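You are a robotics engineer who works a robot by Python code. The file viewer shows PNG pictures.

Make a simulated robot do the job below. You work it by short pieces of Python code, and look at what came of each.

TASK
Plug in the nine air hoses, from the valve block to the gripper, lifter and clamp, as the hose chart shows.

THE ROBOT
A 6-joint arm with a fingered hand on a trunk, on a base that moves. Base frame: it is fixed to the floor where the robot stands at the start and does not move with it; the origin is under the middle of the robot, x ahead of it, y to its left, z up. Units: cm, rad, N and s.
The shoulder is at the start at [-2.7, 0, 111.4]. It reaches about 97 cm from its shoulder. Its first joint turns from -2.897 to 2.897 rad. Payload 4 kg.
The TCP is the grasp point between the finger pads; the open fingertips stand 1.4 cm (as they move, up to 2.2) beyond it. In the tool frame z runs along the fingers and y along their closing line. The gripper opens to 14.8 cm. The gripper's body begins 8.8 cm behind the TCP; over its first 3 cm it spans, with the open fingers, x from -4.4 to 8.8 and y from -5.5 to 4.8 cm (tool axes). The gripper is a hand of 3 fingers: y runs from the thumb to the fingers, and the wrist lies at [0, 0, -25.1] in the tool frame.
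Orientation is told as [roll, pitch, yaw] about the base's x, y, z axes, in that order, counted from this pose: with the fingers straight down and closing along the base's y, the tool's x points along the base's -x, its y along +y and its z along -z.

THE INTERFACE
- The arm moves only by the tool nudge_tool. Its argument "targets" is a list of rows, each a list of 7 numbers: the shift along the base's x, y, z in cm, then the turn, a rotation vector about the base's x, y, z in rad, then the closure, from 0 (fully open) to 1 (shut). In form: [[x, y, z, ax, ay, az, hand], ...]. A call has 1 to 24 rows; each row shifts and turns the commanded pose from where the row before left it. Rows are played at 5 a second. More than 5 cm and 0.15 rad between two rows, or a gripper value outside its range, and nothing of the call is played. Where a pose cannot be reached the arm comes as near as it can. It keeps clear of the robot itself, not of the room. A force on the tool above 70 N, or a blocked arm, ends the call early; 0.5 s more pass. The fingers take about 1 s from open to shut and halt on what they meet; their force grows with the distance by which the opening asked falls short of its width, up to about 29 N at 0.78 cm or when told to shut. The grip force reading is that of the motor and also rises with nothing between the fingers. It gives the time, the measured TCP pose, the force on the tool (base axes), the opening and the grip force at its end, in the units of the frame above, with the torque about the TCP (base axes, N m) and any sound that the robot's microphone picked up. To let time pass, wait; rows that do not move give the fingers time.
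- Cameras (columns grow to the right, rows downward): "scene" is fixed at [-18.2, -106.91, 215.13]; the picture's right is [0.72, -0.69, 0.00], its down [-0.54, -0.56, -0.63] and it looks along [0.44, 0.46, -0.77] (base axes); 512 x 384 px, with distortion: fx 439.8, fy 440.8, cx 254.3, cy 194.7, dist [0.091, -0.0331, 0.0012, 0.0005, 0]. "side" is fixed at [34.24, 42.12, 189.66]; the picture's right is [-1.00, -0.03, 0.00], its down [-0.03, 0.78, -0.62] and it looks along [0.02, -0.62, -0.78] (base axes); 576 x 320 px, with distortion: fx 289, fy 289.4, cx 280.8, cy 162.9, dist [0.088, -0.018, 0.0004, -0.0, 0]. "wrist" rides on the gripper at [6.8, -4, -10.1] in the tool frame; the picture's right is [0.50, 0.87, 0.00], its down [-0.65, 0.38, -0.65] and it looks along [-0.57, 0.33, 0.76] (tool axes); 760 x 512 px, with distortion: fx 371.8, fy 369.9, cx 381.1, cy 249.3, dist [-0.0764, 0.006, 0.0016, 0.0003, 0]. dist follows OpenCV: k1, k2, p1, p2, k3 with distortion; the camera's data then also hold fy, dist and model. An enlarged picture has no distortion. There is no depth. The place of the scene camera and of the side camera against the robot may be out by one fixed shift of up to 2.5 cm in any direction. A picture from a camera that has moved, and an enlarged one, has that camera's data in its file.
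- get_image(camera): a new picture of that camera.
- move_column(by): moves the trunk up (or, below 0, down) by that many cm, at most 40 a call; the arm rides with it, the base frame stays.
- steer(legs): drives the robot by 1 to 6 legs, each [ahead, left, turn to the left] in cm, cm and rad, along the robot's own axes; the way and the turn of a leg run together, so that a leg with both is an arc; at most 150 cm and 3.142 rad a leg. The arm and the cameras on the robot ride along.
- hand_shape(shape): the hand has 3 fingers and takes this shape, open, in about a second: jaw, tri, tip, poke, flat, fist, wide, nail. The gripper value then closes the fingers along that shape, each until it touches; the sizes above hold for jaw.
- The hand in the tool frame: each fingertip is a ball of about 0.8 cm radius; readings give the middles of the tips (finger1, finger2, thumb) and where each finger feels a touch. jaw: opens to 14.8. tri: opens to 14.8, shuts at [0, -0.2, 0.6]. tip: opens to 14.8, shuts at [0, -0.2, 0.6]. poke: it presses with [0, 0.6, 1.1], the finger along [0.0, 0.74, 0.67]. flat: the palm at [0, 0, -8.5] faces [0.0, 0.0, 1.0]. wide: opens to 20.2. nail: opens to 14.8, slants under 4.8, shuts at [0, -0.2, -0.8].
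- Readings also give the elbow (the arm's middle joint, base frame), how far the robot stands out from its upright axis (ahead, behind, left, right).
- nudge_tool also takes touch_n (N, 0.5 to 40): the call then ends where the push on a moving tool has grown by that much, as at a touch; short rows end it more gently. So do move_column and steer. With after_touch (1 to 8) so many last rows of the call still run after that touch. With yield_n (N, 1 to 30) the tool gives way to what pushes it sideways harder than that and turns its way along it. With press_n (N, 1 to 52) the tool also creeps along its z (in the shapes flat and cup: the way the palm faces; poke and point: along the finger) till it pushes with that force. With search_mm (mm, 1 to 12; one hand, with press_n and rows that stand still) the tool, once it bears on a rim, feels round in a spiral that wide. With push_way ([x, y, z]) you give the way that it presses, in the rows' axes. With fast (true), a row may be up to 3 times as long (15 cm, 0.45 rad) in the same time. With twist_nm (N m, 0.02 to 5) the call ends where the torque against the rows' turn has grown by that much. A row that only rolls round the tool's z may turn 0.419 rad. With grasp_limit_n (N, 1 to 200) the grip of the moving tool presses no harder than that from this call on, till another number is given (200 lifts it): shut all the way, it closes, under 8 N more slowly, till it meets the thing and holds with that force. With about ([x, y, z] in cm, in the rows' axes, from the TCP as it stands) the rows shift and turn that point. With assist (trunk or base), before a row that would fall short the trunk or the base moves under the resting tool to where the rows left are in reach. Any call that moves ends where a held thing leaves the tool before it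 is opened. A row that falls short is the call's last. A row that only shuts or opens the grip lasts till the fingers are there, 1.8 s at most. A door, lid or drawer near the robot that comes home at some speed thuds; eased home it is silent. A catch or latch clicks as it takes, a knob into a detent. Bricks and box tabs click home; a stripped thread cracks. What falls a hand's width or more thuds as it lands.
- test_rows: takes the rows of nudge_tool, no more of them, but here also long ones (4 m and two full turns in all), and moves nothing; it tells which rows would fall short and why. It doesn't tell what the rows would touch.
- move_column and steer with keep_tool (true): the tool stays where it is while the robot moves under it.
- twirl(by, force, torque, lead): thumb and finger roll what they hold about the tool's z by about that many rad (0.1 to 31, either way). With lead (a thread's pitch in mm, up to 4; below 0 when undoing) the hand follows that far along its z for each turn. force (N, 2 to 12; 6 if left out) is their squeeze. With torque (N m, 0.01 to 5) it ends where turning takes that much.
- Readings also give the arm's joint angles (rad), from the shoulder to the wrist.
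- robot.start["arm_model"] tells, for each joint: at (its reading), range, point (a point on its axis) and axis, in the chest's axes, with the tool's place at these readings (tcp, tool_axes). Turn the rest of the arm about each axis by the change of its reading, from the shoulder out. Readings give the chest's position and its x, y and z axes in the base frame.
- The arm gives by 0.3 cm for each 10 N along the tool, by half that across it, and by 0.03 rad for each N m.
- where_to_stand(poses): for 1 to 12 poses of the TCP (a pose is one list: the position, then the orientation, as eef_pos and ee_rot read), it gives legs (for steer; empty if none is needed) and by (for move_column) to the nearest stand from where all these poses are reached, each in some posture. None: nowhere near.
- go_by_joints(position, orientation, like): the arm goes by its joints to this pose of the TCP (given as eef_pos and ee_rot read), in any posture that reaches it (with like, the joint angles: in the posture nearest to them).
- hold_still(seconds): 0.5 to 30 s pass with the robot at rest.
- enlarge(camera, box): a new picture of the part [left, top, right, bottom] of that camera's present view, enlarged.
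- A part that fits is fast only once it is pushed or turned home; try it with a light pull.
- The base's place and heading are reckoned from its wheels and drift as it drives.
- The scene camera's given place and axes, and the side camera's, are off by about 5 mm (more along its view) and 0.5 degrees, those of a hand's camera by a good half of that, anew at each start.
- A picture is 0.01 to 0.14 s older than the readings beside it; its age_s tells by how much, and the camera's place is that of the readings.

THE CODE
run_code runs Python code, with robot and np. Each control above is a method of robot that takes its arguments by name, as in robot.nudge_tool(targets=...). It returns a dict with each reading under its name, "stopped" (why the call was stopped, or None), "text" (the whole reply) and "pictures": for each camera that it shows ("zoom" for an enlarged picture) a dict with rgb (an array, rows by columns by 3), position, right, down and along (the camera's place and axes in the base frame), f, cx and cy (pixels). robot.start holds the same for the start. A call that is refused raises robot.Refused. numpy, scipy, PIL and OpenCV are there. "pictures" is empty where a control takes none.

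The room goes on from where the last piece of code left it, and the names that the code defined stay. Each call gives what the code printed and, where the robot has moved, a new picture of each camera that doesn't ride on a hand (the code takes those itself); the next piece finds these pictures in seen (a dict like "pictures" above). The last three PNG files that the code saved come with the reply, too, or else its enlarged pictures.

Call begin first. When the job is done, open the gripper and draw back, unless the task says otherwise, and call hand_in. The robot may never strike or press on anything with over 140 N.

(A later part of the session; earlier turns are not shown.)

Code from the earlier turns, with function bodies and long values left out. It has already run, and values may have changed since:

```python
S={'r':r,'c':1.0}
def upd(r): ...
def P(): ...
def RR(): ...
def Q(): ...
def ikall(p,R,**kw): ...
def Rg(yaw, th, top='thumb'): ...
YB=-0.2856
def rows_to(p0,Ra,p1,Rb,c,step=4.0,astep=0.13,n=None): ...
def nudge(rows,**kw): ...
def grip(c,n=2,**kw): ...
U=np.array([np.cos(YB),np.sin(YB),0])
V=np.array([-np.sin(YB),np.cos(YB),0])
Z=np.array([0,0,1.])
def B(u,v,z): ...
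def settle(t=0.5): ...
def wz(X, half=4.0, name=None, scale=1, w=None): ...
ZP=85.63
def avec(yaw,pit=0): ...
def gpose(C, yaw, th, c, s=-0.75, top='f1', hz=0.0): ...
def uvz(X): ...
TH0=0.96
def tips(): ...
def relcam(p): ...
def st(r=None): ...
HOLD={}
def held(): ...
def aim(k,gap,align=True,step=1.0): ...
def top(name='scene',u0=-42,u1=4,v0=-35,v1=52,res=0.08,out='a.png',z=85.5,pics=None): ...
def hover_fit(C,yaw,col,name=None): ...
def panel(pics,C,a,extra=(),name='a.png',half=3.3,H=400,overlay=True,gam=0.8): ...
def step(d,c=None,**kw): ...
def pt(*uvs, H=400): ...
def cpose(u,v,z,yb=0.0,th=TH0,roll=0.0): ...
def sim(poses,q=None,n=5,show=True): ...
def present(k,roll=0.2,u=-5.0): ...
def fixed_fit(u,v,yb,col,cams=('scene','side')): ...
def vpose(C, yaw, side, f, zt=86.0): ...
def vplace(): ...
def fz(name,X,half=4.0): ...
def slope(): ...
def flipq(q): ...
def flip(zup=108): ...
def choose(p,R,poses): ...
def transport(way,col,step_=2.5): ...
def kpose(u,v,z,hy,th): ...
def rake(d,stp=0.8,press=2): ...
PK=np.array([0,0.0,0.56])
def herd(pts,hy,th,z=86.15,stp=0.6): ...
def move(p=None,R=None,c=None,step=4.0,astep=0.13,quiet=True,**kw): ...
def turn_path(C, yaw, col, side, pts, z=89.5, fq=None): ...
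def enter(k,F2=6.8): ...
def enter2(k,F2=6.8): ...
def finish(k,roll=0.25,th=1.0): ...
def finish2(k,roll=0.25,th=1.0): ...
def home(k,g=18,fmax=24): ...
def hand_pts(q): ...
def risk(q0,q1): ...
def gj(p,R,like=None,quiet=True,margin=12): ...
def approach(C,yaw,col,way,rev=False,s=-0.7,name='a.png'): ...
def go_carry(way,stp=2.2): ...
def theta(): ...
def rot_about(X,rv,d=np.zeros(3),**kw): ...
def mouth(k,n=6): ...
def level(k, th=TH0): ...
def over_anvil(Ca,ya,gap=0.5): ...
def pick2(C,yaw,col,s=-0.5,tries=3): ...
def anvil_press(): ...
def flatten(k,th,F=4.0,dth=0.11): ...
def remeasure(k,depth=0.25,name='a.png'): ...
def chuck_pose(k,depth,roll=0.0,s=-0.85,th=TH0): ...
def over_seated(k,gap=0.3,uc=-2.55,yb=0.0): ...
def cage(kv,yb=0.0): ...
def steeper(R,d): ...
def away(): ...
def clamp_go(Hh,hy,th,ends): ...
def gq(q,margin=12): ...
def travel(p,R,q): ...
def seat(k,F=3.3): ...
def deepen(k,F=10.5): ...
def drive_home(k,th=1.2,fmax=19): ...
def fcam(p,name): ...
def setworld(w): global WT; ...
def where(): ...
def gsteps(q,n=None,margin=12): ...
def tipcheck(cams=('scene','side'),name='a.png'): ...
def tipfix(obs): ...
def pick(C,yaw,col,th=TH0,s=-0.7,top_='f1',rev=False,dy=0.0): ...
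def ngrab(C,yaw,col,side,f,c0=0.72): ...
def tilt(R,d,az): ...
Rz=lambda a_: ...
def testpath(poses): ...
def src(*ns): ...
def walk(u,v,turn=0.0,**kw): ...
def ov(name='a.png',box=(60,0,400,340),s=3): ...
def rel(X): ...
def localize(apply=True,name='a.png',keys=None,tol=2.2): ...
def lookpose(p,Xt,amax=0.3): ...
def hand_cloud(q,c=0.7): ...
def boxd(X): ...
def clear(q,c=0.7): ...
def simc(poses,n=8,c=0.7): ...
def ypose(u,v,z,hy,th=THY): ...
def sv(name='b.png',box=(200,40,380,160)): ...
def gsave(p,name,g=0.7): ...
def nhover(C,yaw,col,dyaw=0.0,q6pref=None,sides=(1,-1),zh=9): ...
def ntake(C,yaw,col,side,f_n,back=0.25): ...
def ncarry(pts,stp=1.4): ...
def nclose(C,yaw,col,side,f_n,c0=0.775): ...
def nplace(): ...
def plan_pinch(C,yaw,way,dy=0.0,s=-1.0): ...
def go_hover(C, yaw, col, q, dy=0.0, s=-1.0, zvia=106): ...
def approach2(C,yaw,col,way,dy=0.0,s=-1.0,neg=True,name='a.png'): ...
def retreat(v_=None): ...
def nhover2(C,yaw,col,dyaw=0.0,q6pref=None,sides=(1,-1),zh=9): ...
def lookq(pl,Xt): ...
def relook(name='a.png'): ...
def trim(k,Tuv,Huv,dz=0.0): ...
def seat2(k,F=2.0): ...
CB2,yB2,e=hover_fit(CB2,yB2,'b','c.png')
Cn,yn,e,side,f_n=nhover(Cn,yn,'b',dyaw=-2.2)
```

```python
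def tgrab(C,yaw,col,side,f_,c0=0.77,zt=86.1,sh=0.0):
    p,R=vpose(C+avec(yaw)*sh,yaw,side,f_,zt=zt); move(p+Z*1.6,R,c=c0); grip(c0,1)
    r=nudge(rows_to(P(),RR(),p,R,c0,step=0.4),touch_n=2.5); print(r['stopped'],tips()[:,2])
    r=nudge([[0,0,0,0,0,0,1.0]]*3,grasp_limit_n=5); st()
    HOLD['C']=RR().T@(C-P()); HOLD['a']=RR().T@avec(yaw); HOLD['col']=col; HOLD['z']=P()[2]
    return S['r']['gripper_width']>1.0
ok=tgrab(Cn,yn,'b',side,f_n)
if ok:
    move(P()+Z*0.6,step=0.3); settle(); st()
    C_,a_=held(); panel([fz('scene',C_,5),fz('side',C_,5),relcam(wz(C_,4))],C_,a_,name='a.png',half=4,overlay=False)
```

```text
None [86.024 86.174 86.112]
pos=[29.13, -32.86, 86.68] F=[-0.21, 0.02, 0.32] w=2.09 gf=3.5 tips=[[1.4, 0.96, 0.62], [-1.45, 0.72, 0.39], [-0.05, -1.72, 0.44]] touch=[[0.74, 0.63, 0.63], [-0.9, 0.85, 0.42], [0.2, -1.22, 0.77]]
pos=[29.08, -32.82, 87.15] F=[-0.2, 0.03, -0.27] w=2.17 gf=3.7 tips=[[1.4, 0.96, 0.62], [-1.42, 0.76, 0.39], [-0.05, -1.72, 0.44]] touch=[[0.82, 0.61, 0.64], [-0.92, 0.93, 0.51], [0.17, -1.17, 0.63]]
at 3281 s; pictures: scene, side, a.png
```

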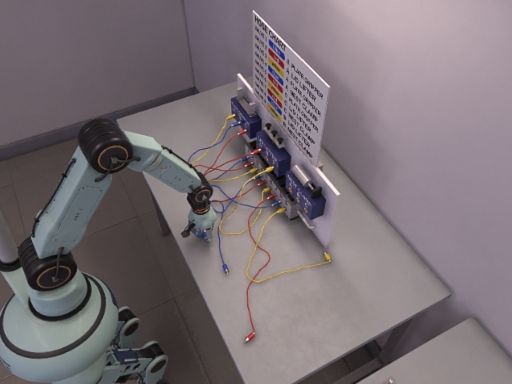

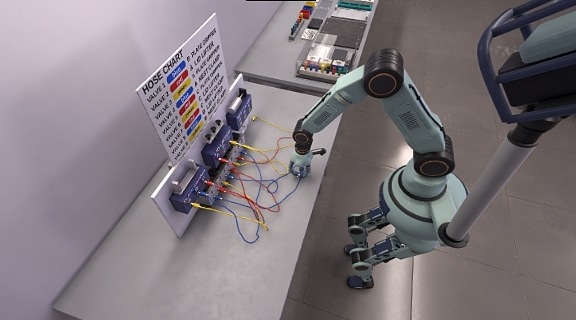

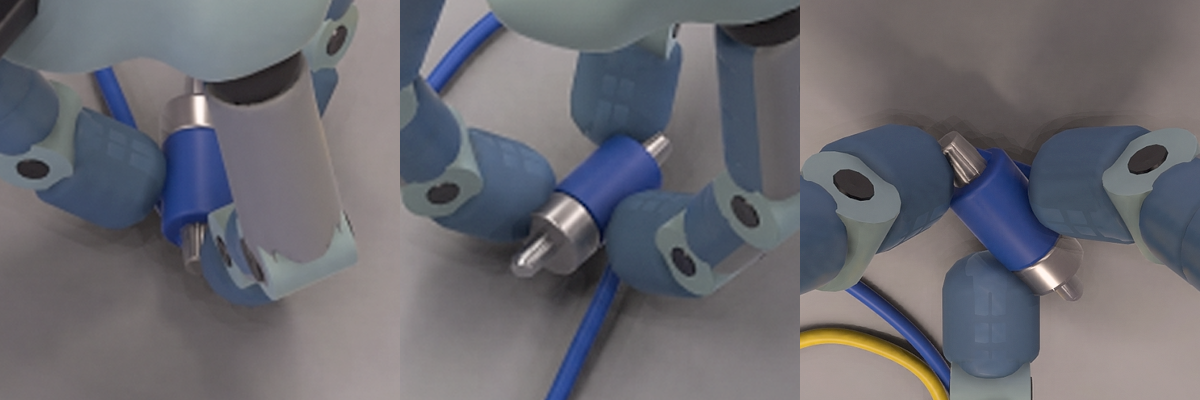

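```python
C_,a_=held(); Tl=C_-a_*1.9
for i in range(4):
    r=rot_about(Tl,Z*(-0.56),np.zeros(3),step=0.8); print(S['r']['gripper_width'],S['r']['finger_force'],end=' | ')
Cn,yn=vplace(); move(P(),c=0.55); Cn,yn,e=hover_fit(Cn,yn,'b','c.png')
move(P()+Z*6,step=3); top('side',-42,-10,-35,15,0.05,'b.png')
```

```text
2.17 3.5 | 2.17 3.9 | 2.14 3.4 | 2.14 3.9 | down 0.0
plug uvz [-26.545 -18.886  85.63 ] yaw_b -0.05 err 0.562
at 3294 s; pictures: scene, side, c.png, b.png
```

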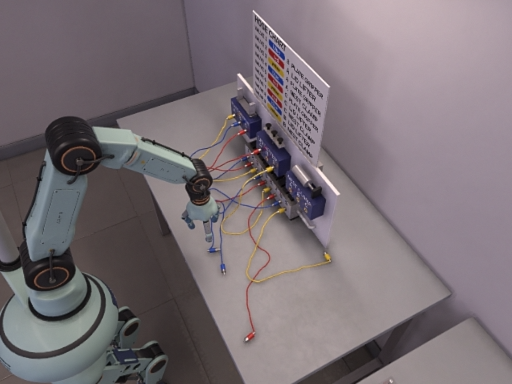

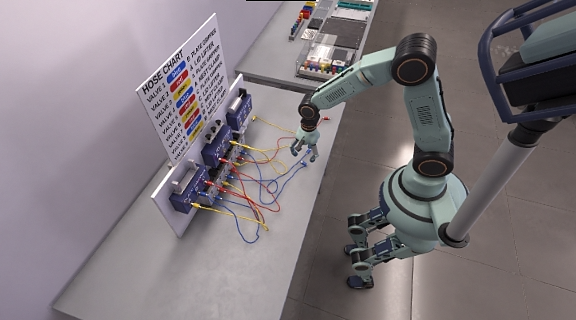

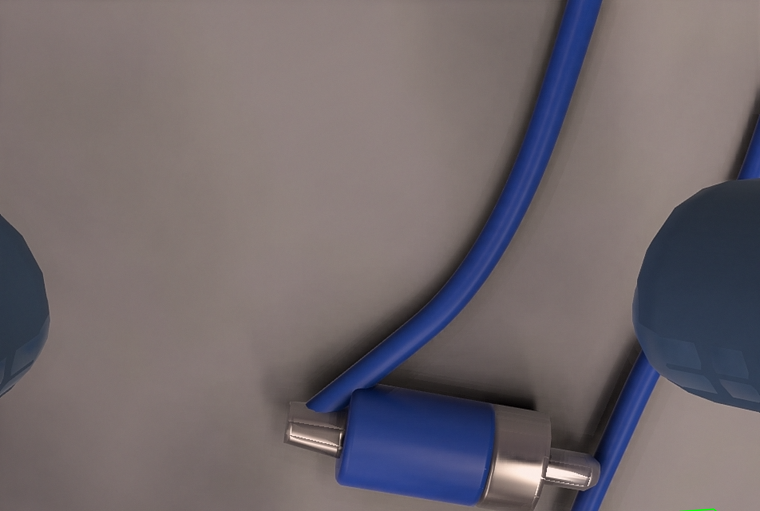

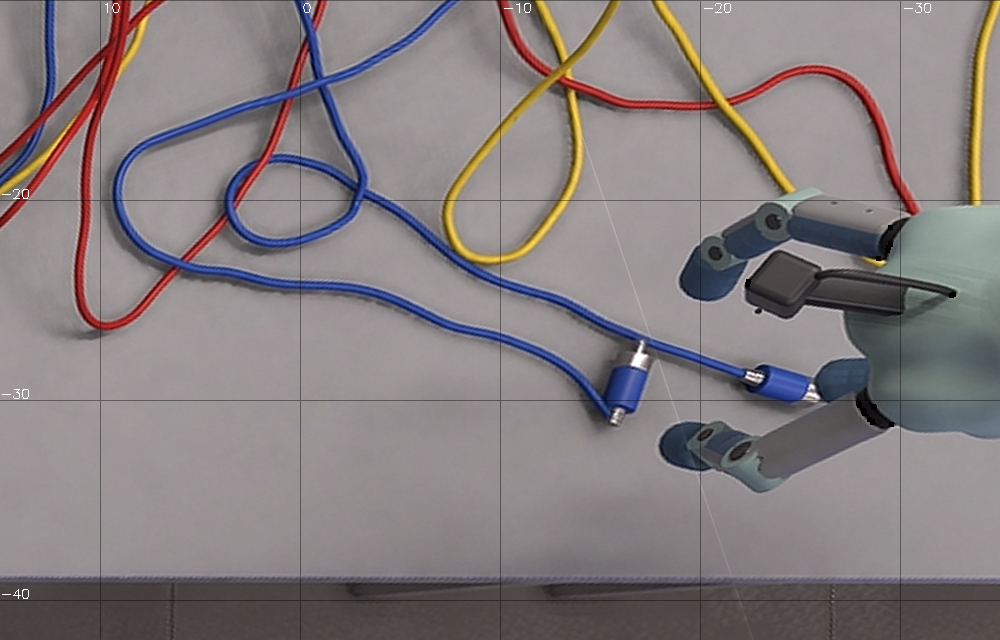

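```python
def feas(C,yb,way,stand,s=-1.0):
    x_,y_,h_=S['r']['robot x, y, heading']; D=B(*stand,0)-np.array([x_,y_,0]); D[2]=0
    p,R=gpose(C,YB+yb,TH0,0.84,s=s); HC=HOLD['C']; HOLD['C']=R.T@(C-p); poses=[cpose(*a_[:4],roll=a_[4]) for a_ in way]; HOLD['C']=HC
    out=[]
    for q0 in ikall(p-D,R):
        qs=[q0]; w=0
        for pp,Rr in poses:
            q,w_=sim([(pp-D,Rr)],qs[-1],show=False); qs.append(q); w=max(w,w_)
        qs=np.array(qs); sc=max(np.abs(qs[:,6]).max()/3.0,np.abs(qs[:,4]).max()/2.8)
        out.append((round(float(w),3),round(float(sc),2),round(float(np.abs(qs[:,5]).min()),2),np.round(q0,2).tolist()))
    return sorted(out)
Ct=B(-32,-19,ZP)
for stand in [(-65,5),(-65,18),(-62,25)]:
    for yb in (-1.5,-1.9,-2.3):
        way=[(-31,-20,90,yb,0),(-27,-20,92,yb*0.6,0),(-20,-16,93,yb*0.3,0),(-6,-10.8,92.5,0,0),(-8,-8,104,0,0),(-5,0,101.5,0,0.22)]
        print(stand,yb,feas(Ct,yb,way,stand)[:2])
```

```text
(-65, 5) -1.5 [(0.0, 0.62, 0.44, [0.32, 0.64, 0.0, 2.32, 1.49, -0.91, 0.99]), (0.305, 1.02, 0.21, [0.32, 0.64, 0.0, 2.32, -1.65, 0.91, -2.15])]
(-65, 5) -1.9 [(0.0, 0.73, 0.44, [0.33, 0.7, 0.0, 2.04, 2.02, -1.01, 0.73]), (0.305, 1.02, 0.21, [0.33, 0.7, 0.0, 2.04, -1.12, 1.01, -2.41])]
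(-65, 5) -2.3 [(0.0, 0.85, 0.44, [0.41, 0.8, 0.0, 1.76, 2.38, -1.21, 0.62]), (0.305, 1.02, 0.21, [0.41, 0.8, 0.0, 1.76, -0.76, 1.21, -2.52])]
(-65, 18) -1.5 [(0.0, 0.71, 0.58, [0.66, 0.68, 0.0, 2.22, 1.18, -0.83, 0.94]), (0.44, 1.02, 0.02, [0.66, 0.68, 0.0, 2.22, -1.96, 0.83, -2.2])]
(-65, 18) -1.9 [(0.0, 0.71, 0.58, [0.62, 0.75, 0.0, 1.94, 1.82, -0.92, 0.63]), (0.44, 1.02, 0.02, [0.61, 0.75, 0.0, 1.94, -1.32, 0.92, -2.51])]
(-65, 18) -2.3 [(0.0, 0.81, 0.58, [0.64, 0.87, 0.0, 1.62, 2.25, -1.16, 0.46]), (0.44, 1.02, 0.02, [0.64, 0.87, 0.0, 1.62, -0.9, 1.16, -2.68])]
(-62, 25) -1.5 [(0.0, 0.73, 0.69, [0.86, 0.71, 0.0, 2.19, 0.97, -0.78, 0.97]), (0.521, 1.02, 0.1, [0.86, 0.71, 0.0, 2.19, -2.17, 0.79, -2.17])]
(-62, 25) -1.9 [(0.0, 0.73, 0.65, [0.78, 0.77, 0.0, 1.93, 1.68, -0.85, 0.62]), (0.521, 1.02, 0.1, [0.78, 0.77, 0.0, 1.93, -1.46, 0.85, -2.52])]
(-62, 25) -2.3 [(0.0, 0.78, 0.65, [0.78, 0.89, 0.0, 1.6, 2.16, -1.09, 0.41]), (0.521, 1.02, 0.1, [0.78, 0.89, 0.0, 1.6, -0.98, 1.09, -2.73])]
at 3294 s; pictures: none, as the robot has not moved
```

```python
Cn,yn=fixed_fit(-29.2,-16.3,-0.3,'b',cams=('side',))
Cn,yn,e,side,f_n=nhover(Cn,yn,'b',dyaw=-1.7,sides=(1,))
```

```text
fixed fit [-29.21 -16.13  85.63] yaw_b -0.35 err 0.20
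nail 1 f1 [ 0.34  0.29  0.    1.99  0.07  0.73 -0.3 ]
[0.31 0.26 0.   2.   0.06 0.75 0.16] err 0.000 dq 0.09 clear [23.6 25.8]
[ 0.34  0.29  0.    1.99  0.07  0.73 -0.3 ] err 0.000 dq 0.09 clear [24.1 25.1]
plug uvz [-29.107 -16.14   85.63 ] yaw_b -0.33 err 0.109
at 3298 s; pictures: scene, side, c.png
```

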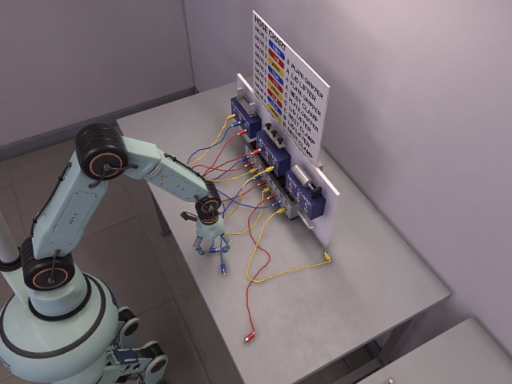

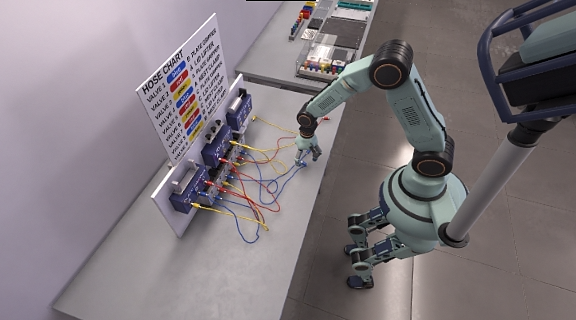

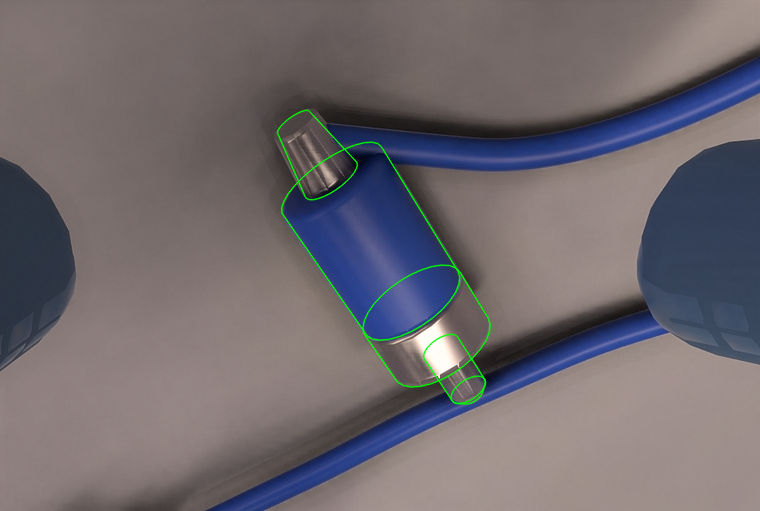

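```python
ok=tgrab(Cn,yn,'b',side,f_n)
if ok:
    move(P()+Z*0.5,step=0.3); C_,a_=held(); Tl=C_-a_*1.9
    for i in range(3):
        r=rot_about(Tl,Z*(-0.58),np.zeros(3),step=0.8); print(S['r']['gripper_width'],S['r']['finger_force'],end=' | ')
    move(P()+avec(YB-2.0)*1.0,step=0.5); print(uvz(held()[0]))
    Cn,yn=vplace(); move(P(),c=0.55); Cn,yn,e=hover_fit(Cn,yn,'b','c.png')
    move(P()+Z*6,step=3); top('side',-42,-10,-35,15,0.05,'b.png')
```

```text
stopped in row 5: the force on the tool changed by as much as was asked; the commanded pose now lies on the row's line, as far along as the tool got [86.144 86.166 86.21 ]
pos=[27.4, -39.36, 86.88] F=[-0.13, -0.16, 1.08] w=1.51 gf=3.1 tips=[[1.46, 0.83, 0.65], [-0.99, 0.43, 0.38], [0.04, -1.29, 0.54]] touch=[[1.02, 0.68, 0.84], [-0.59, 0.67, 0.72], [0.52, -1.03, 0.81]]
1.51 3.3 | 1.51 3.7 | 1.51 3.8 | [-32.333 -18.158  85.879]
STOP stopped in row 1: the held thing left the tool; the commanded pose is now the measured one [-32.663 -17.992  87.86 ] [0.99  0.173 3.5  ]
down 1.0700000000000074
plug uvz [-32.335 -18.3    85.63 ] yaw_b -2.14 err 0.050
at 3317 s; pictures: scene, side, c.png, b.png
```

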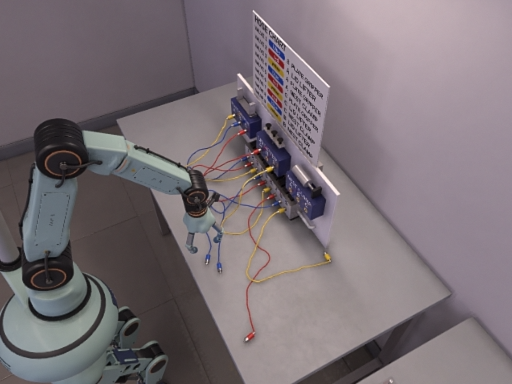

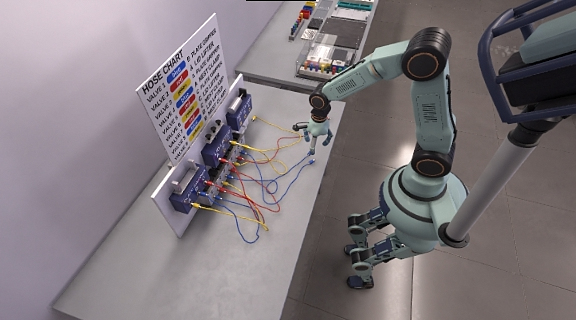

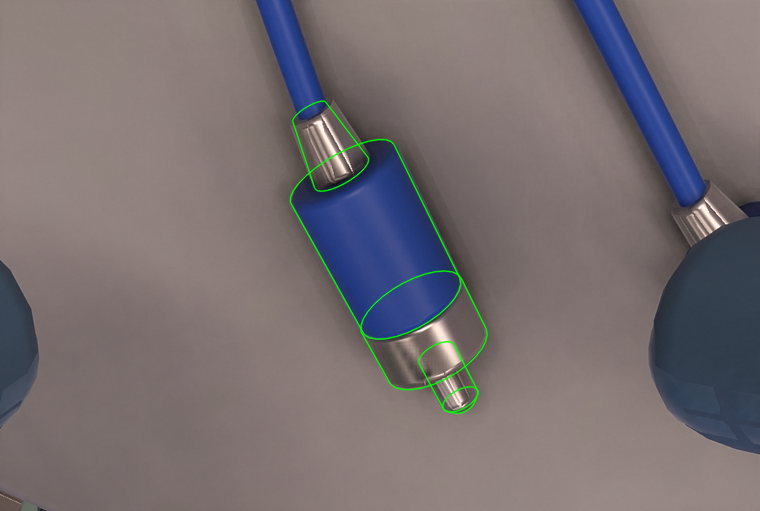

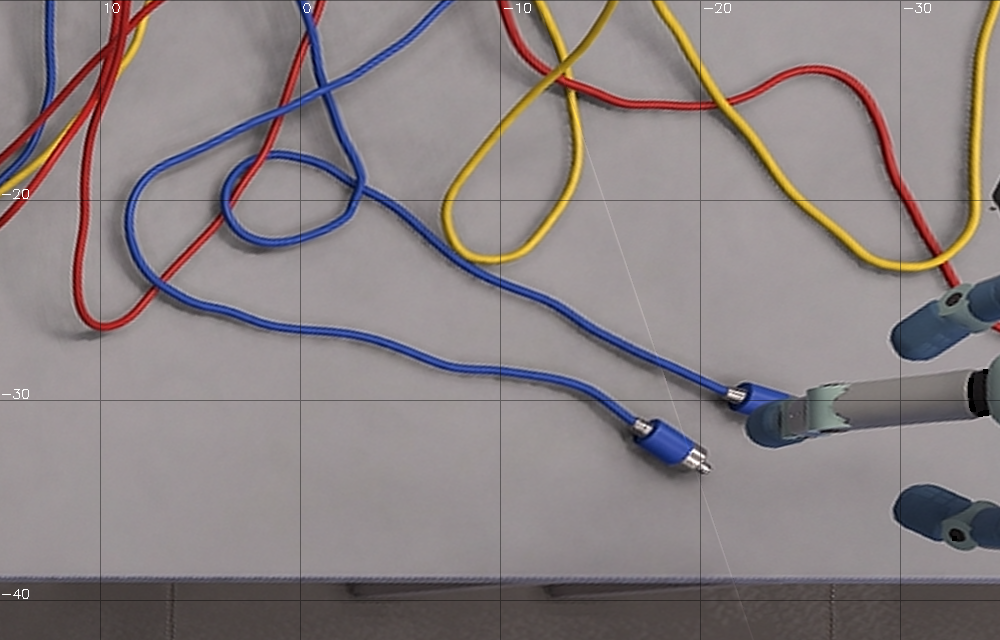

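```python
CB3,yB3=Cn.copy(),yn; uB3=uvz(CB3)
Rt=Rg(YB,TH0,'f1'); cc=Rt@np.array([6.8,-4,-10.1]); print('camera offset uvz',cc@U,cc@V,cc[2])
move(B(-30,-14,108),step=4)
walk(-65,7)
pl=B(-19,-12,111); Rl,ql=lookq(pl,B(0,-12,97)); travel(pl,Rl,ql); grip(0.15,1); localize(name='c.png')
```

```text
camera offset uvz -6.043431244870449 6.864101615137755 8.978365541989637
None None
robot u -64.9 v 8.0 heading_b 0.260 [49.8, 28.5, 35.9, 26.0]
['NC', 'NB', 'LB'] shift uv [0.15 0.4 ] turn 0.0045 dz 0.04 rms 0.003 cm
robot u -64.9 v 7.9 heading_b 0.256 [47.6, 28.5, 36.0, 36.8]
at 3328 s; pictures: scene, side, c.png
```

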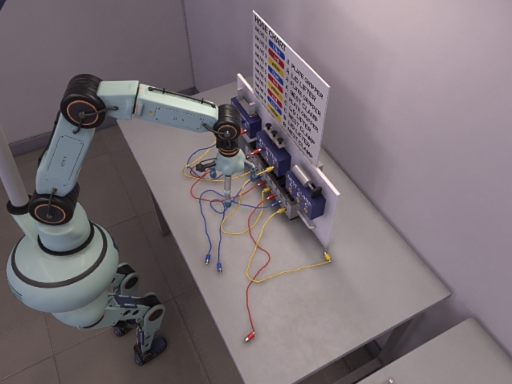

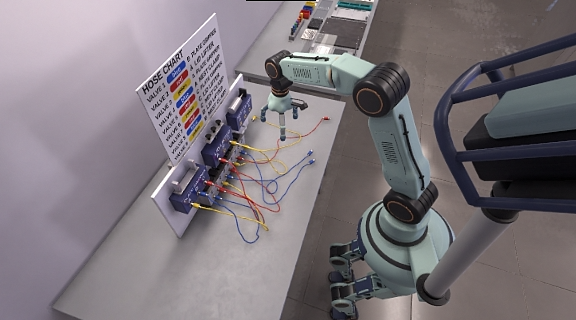

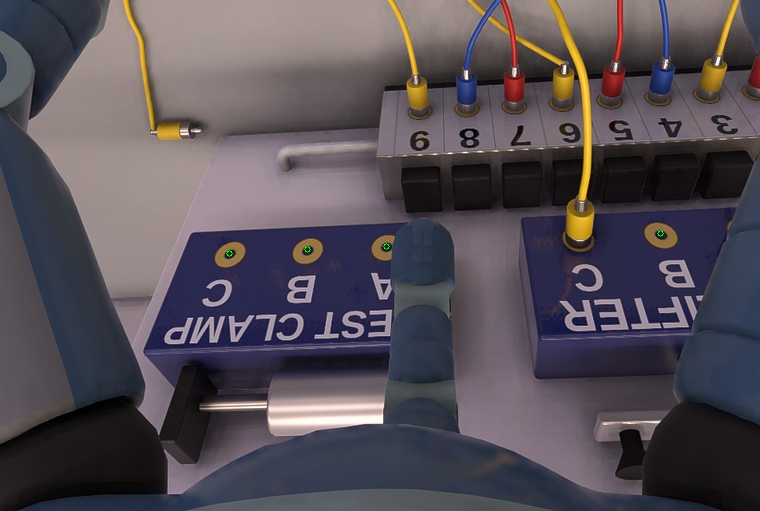

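```python
Cn,yn=fixed_fit(uB3[0],uB3[1],-2.14,'b',cams=('side','scene'))
way=[(-31.5,-19,90,-2.1,0),(-29,-21,92,-1.3,0),(-22,-21,93,-0.5,0),(-12,-17,93,0.1,0),(-6,-14.9,92.5,0.15,0)]
way2=[(-10,-13,98,0,0),(-11,-9,105,0,0),(-10,0,105,0,0.1),(-5,0,101.5,0,0.22)]
Cn,yn=approach2(Cn,yn,'b',way+way2)
```

```text
fixed fit [-32.311 -18.275  85.63 ] yaw_b -2.15 err 0.10
[ 0.39   0.758  0.     1.879 -0.911  1.111 -2.496] [ 0.31   0.29   0.     2.063 -2.862  0.247 -2.184] err 0.506 sc 1.02 min|q5| 0.18
[ 0.39   0.758  0.     1.879  2.231 -1.111  0.646] [ 0.504  0.334  0.     2.09  -0.82  -0.513  1.893] err 0.000 sc 0.80 min|q5| 0.44
two-step risk 16.7
plug uvz [-32.462 -18.227  85.63 ] yaw_b -2.16 err 0.091
[ 0.344  0.665  0.     1.862  2.306 -1.201  0.562]
at 3344 s; pictures: scene, side, a.png
```

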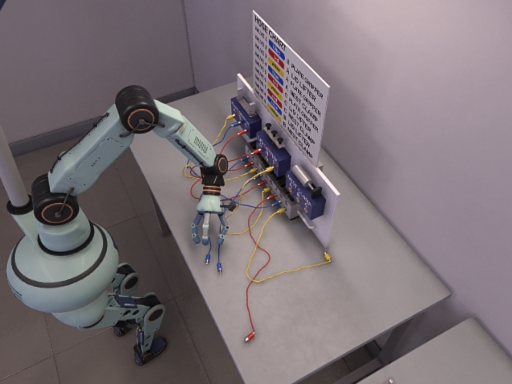

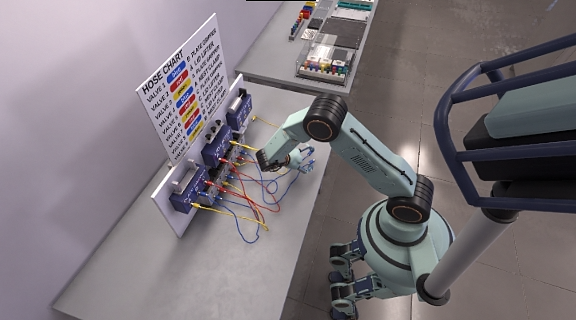

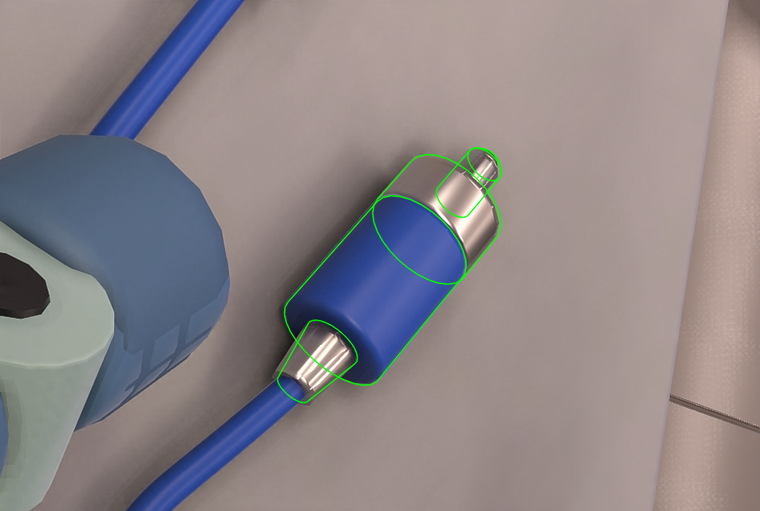

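```python
ok=pick2(Cn,yn,'b',s=-1.0); print(ok)
if ok:
    ok=go_carry(way[:3],stp=1.4)
    C_,a_=held(); panel([fz('scene',C_,5),fz('side',C_,5),relcam(wz(C_,4))],C_,a_,name='b.png',half=4)
```

```text
plug uvz [-32.49  -18.386  85.63 ] yaw_b -2.16 err 0.090
touch at tips z [88.434 85.871 85.891] [None, None, [-0.53, -2.27, 1.48]]
pos=[24.63, -39.6, 86.67] F=[0.45, -0.88, 5.0] w=1.91 gf=4.8 tips=[[1.12, 0.58, 0.33], [-1.25, 0.88, 0.53], [0.01, -1.38, 0.55]] touch=[None, [-1.06, 0.38, 0.51], [-0.34, -1.28, 0.85]]
[87.513 85.839 85.797]
pos=[24.48, -39.41, 88.62] F=[0.08, 0.11, -0.32] w=1.71 gf=3.1 tips=[[1.19, 0.69, 0.42], [-1.44, 0.81, 0.57], [0.1, -1.66, 0.57]] touch=[None, [-1.15, 0.14, 0.57], [-0.4, -1.09, 0.57]]
slope 7
True
[ 0.1  0.7 -0.7] 3.0 9 | [ 0.1 -0.2 -0.3] 3.5 5 | [-0.3 -0.7  0. ] 3.1 7 |
at 3362 s; pictures: scene, side, a.png, b.png
```

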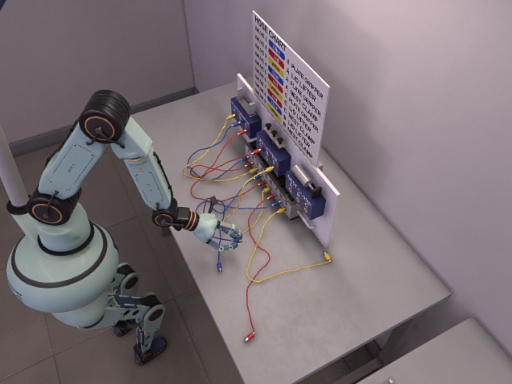

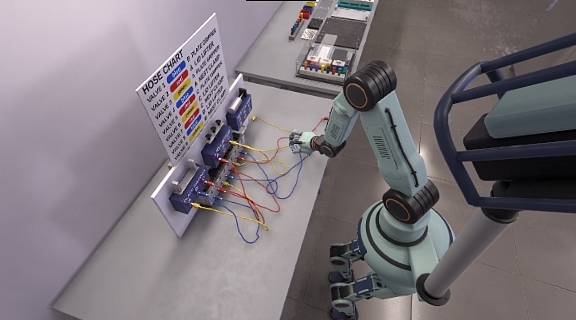

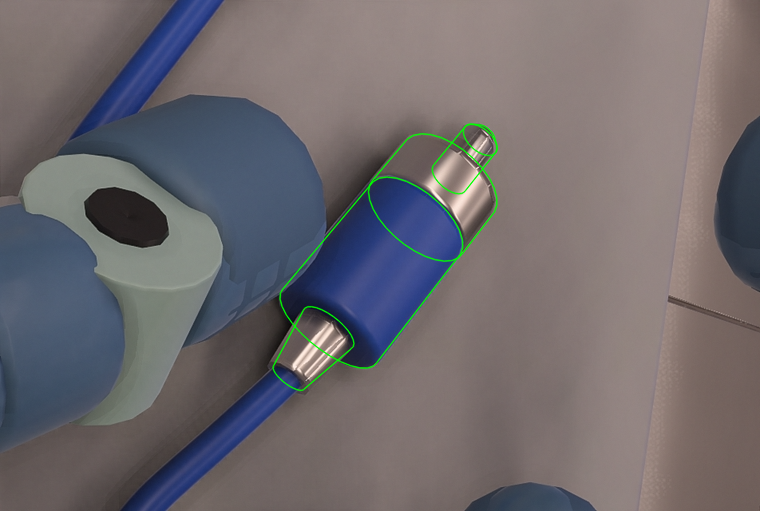

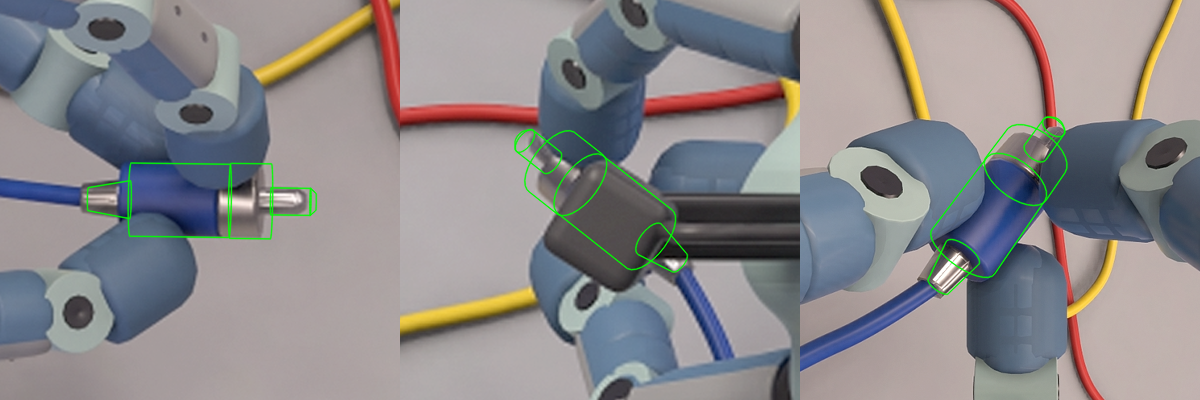

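```python
ok=go_carry(way[3:],stp=1.4)
if ok: ok=cage('V9',0.15); print(ok)
sv('a.png')
```

```text
[-0.8 -0.4 -0.5] 3.3 12 | [-0.1 -0.5  0.4] 3.1 13 | 
hand [-0.247 -0.245  1.114] [0.583 0.331 0.742] yaw_b 0.159 pitch 0.129 err [0.04, 0.025, 0.037] tip-port None
off [ 0.5  -0.06 -0.41] dyaw -0.01 slope 7
 d [-0.036  0.094 -0.9  ] F [-1.5  0.5  2.8] gf 3.2 w 1.88 -TT  
[90.301 90.297] -3
 d [ 0.104 -0.075 -1.04 ] F [-1.6 -0.4  2.9] gf 1.6 w 1.74 -TT  
   side tips z [90.02 90.15] slope -3
 d [ 0.099  0.131 -1.12 ] F [-1.2 -0.7  2.2] gf 1.6 w 1.79 -TT  
   side tips z [90.08 90.07] slope -5
 d [ 0.095  0.068 -1.46 ] F [-0.3  0.5  1.8] gf 1.9 w 1.79 TTT  
   side tips z [89.59 89.73] slope -17
 d [ 0.155  0.001 -1.13 ] F [ 0.1 -0.5 -0.4] gf 5.6 w 1.72 TTT  
-15
pos=[48.87, -43.04, 95.23] F=[0.3, -0.22, -0.26] w=1.7 gf=5.5 tips=[[1.25, 0.85, 0.51], [-1.31, 0.8, 0.55], [0.03, -1.4, 0.43]] touch=[[1.1, 0.76, 1.24], [-0.93, 0.4, 0.37], [-0.21, -0.92, 0.36]]
-14
hand [0.039 0.024 0.703] [0.587 0.346 0.732] yaw_b 0.140 pitch 0.143 err [0.036, 0.043, 0.055] tip-port None
True
at 3380 s; pictures: scene, side, b.png, c.png, a.png
```

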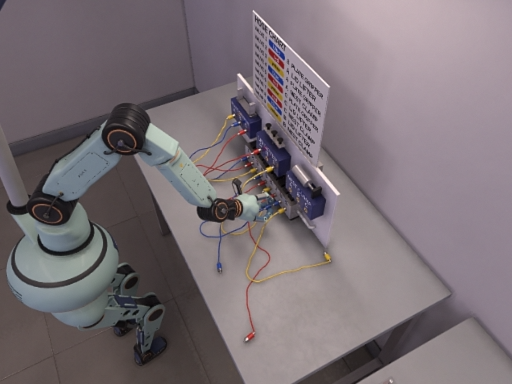

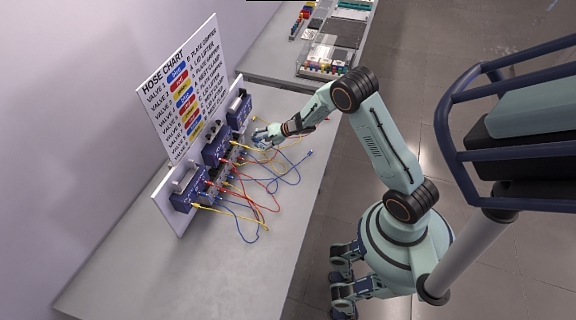

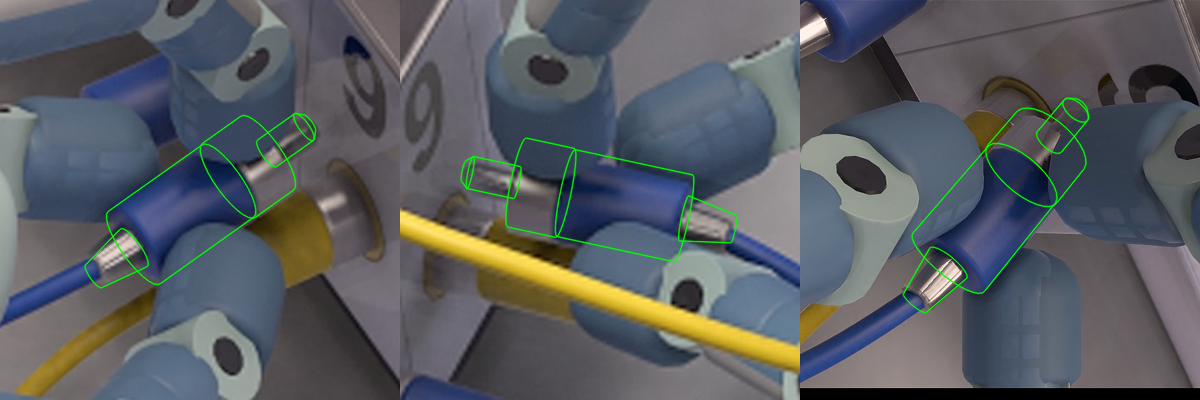

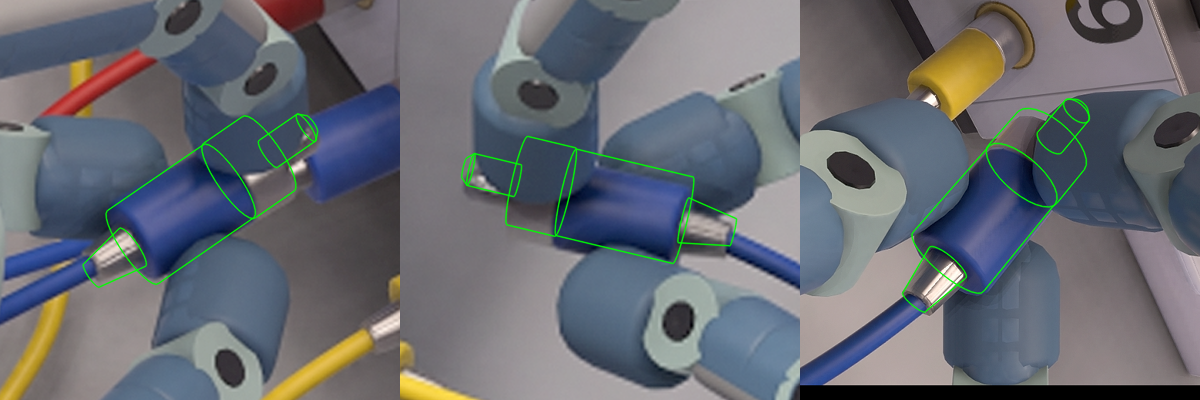

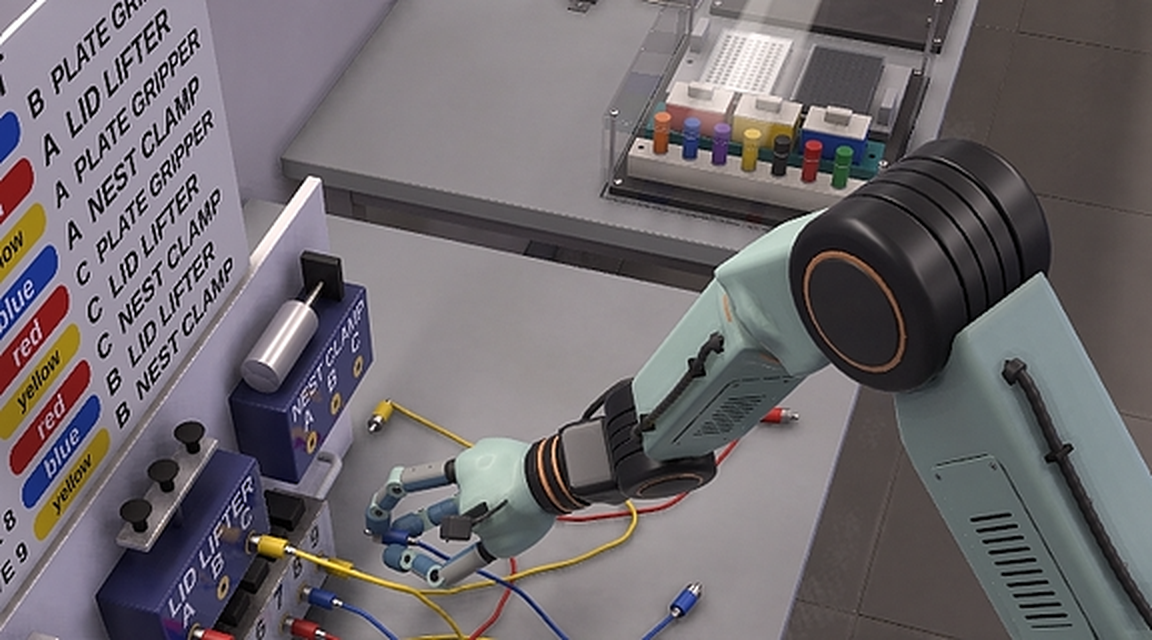

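```python
ok=go_carry([(-10,-15,99,0.05,0),(-12,-13,105.5,0,0),(-12,0,105.5,0,0.1),(-7.5,0,102.3,0,0.15)],stp=2.0)
if ok: present('LB',roll=0.15)
sv('c.png')
```

```text
[ 0.1  0.9 -0.1] 5.9 -19 | [-0.1  0.1 -0.6] 5.4 -18 | [ 0.5  0.5 -0.5] 5.3 -25 | [0.  0.3 0. ] 5.7 -19 | 
hand [-0.052 -0.003  0.591] [0.571 0.349 0.743] yaw_b -0.036 pitch 0.123 err [0.02, 0.08, 0.059] tip-port [-2.777 -0.258  0.161]
pos=[57.06, -30.3, 102.08] F=[0.14, -0.47, -0.21] w=1.76 gf=5.3 tips=[[1.25, 0.85, 0.51], [-1.31, 0.8, 0.55], [0.03, -1.4, 0.43]] touch=[[1.01, 0.6, 1.07], [-0.86, 0.45, 0.39], [-0.2, -0.77, 0.52]]
[ 0.476  0.377  0.     1.923 -1.243 -0.344  2.274]
hand [-0.077 -0.009  0.552] [0.565 0.362 0.742] yaw_b -0.012 pitch -0.001 err [0.025, 0.03, 0.076] tip-port [-0.46  -0.115  0.129]
at 3389 s; pictures: scene, side, b.png, a.png, c.png
```

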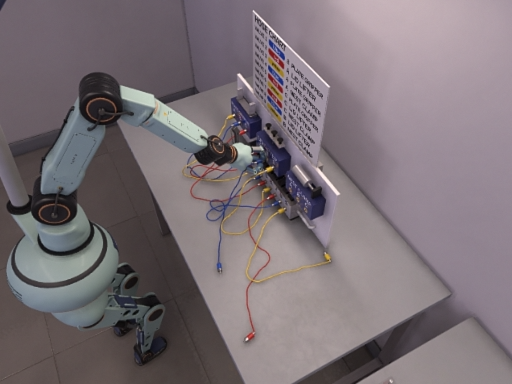

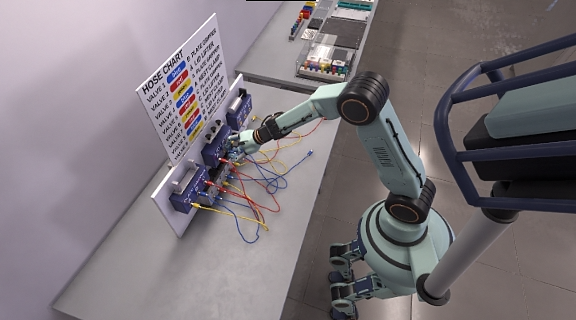

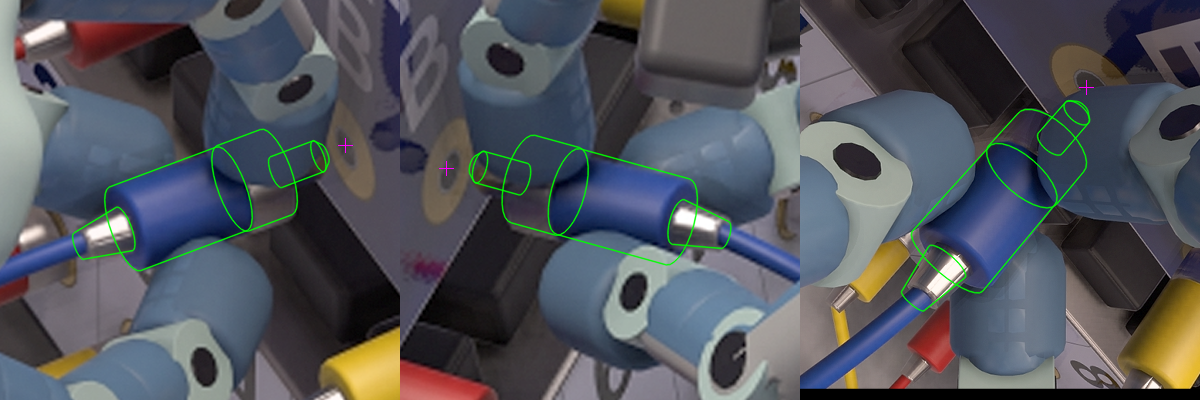

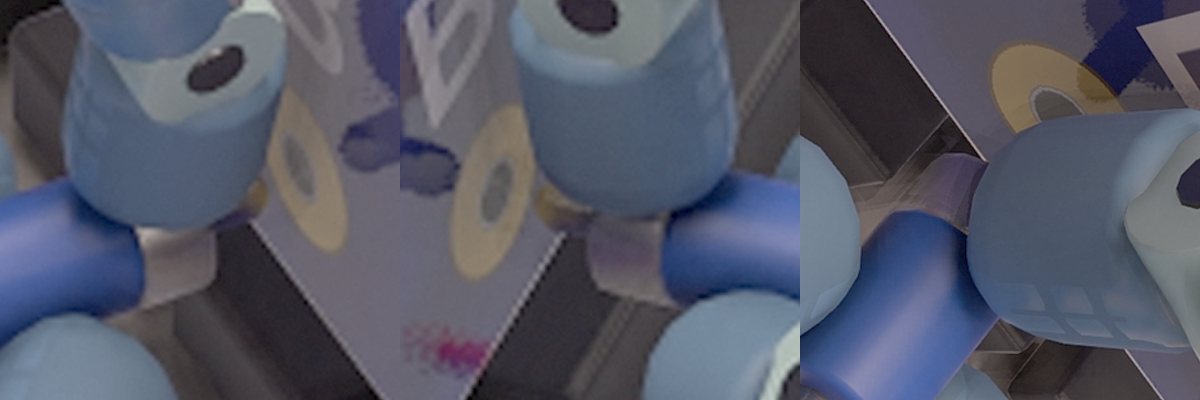

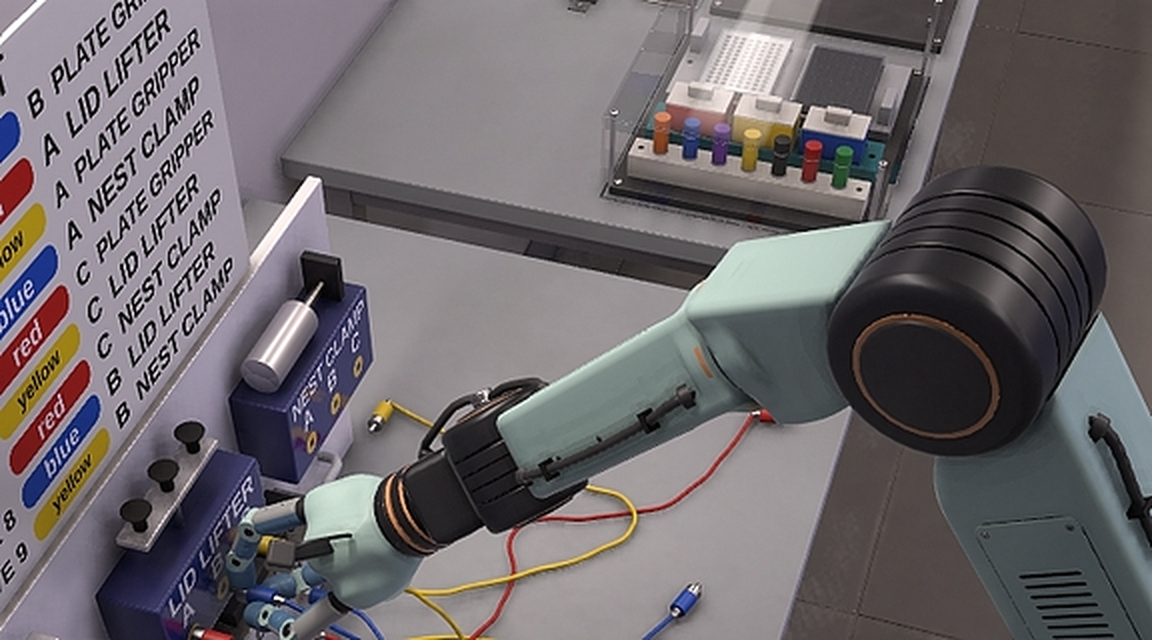

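```python
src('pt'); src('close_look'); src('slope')
print([uvz(t) for t in tips()], theta())
T_,e1=pt((263,194),(540,203)); H_,e2=pt((295,167),(497,191)); print(uvz(T_),e1,uvz(H_),e2)
print(uvz(held()[0]))
```

```text
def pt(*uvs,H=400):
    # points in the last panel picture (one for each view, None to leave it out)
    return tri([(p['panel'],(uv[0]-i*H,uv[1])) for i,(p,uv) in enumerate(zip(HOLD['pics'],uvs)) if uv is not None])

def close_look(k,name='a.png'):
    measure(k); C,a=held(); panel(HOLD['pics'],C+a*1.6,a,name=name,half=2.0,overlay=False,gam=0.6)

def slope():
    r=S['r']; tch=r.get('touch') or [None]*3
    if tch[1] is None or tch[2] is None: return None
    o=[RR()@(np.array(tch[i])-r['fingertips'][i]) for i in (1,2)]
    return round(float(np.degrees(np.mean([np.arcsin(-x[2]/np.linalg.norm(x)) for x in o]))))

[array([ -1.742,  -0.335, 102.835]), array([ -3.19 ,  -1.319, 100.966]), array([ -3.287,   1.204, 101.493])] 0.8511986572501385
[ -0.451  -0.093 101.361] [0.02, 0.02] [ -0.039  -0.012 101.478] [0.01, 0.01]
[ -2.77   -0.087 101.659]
at 3389 s; pictures: none, as the robot has not moved
```

```python
Ce=B(-2.75,-0.05,101.6); ae=(T_-Ce)/np.linalg.norm(T_-Ce); HOLD['a']=RR().T@ae; HOLD['C']=RR().T@(T_-ae*2.31-P())
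aim('LB',0.45,True,0.4); relook(); print(theta(),[uvz(t) for t in tips()],slope())
```

```text
0.9461950480942792 [array([ -2.104,  -0.178, 102.678]), array([ -3.347,  -1.196, 100.684]), array([ -3.536,   1.327, 101.181])] -18
at 3390 s; pictures: scene, side, b.png, a.png
```

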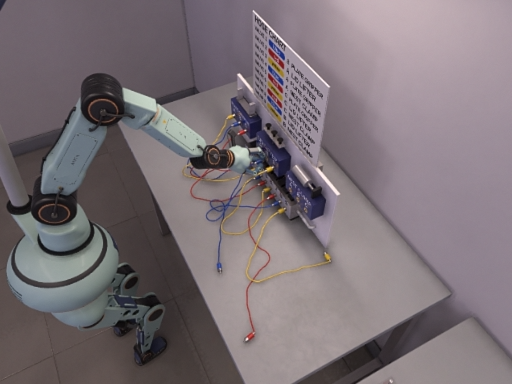

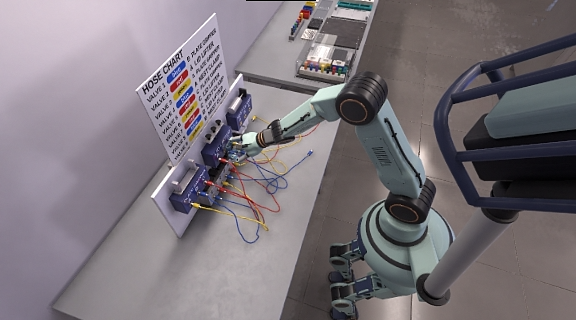

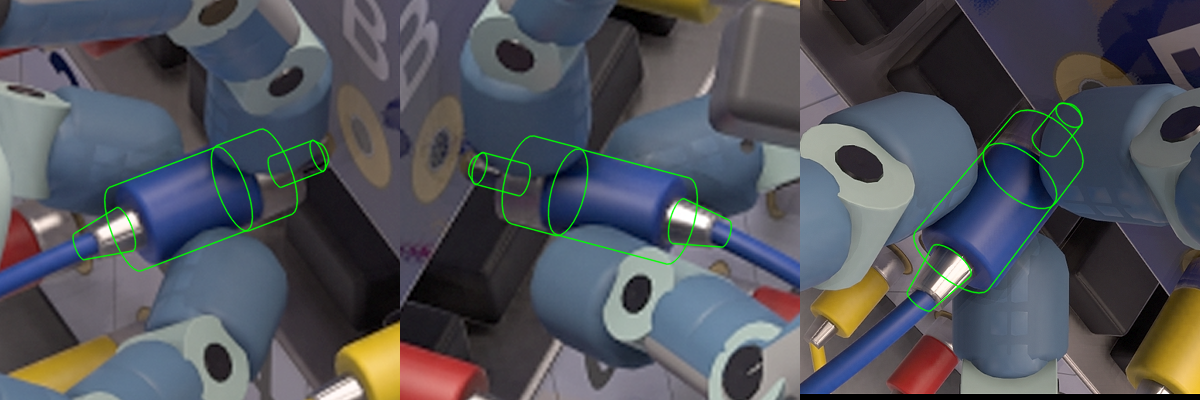

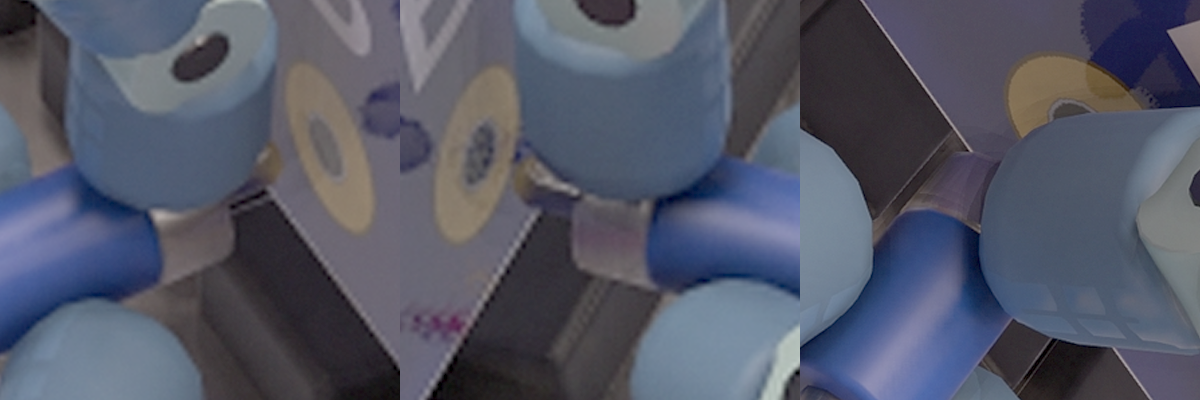

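```python
d=trim('LB',[(277,163),(518,170)],[(326,148),(480,155)])
if d[0]<-0.4: step(U*(-d[0]-0.3))
seat2('LB'); print([uvz(t) for t in tips()])
```

```text
tip-hole [-0.488  0.067 -0.004]
 d [ 0.562 -0.084 -0.04 ] F [-2.5 -0.5  0.1] gf 7.8 w 1.7 TTT  
[array([ -1.303,  -0.07 , 102.776]), array([ -2.643,  -1.146, 100.876]), array([ -2.69 ,   1.248, 101.292])]
at 3396 s; pictures: scene, side, b.png, a.png
```

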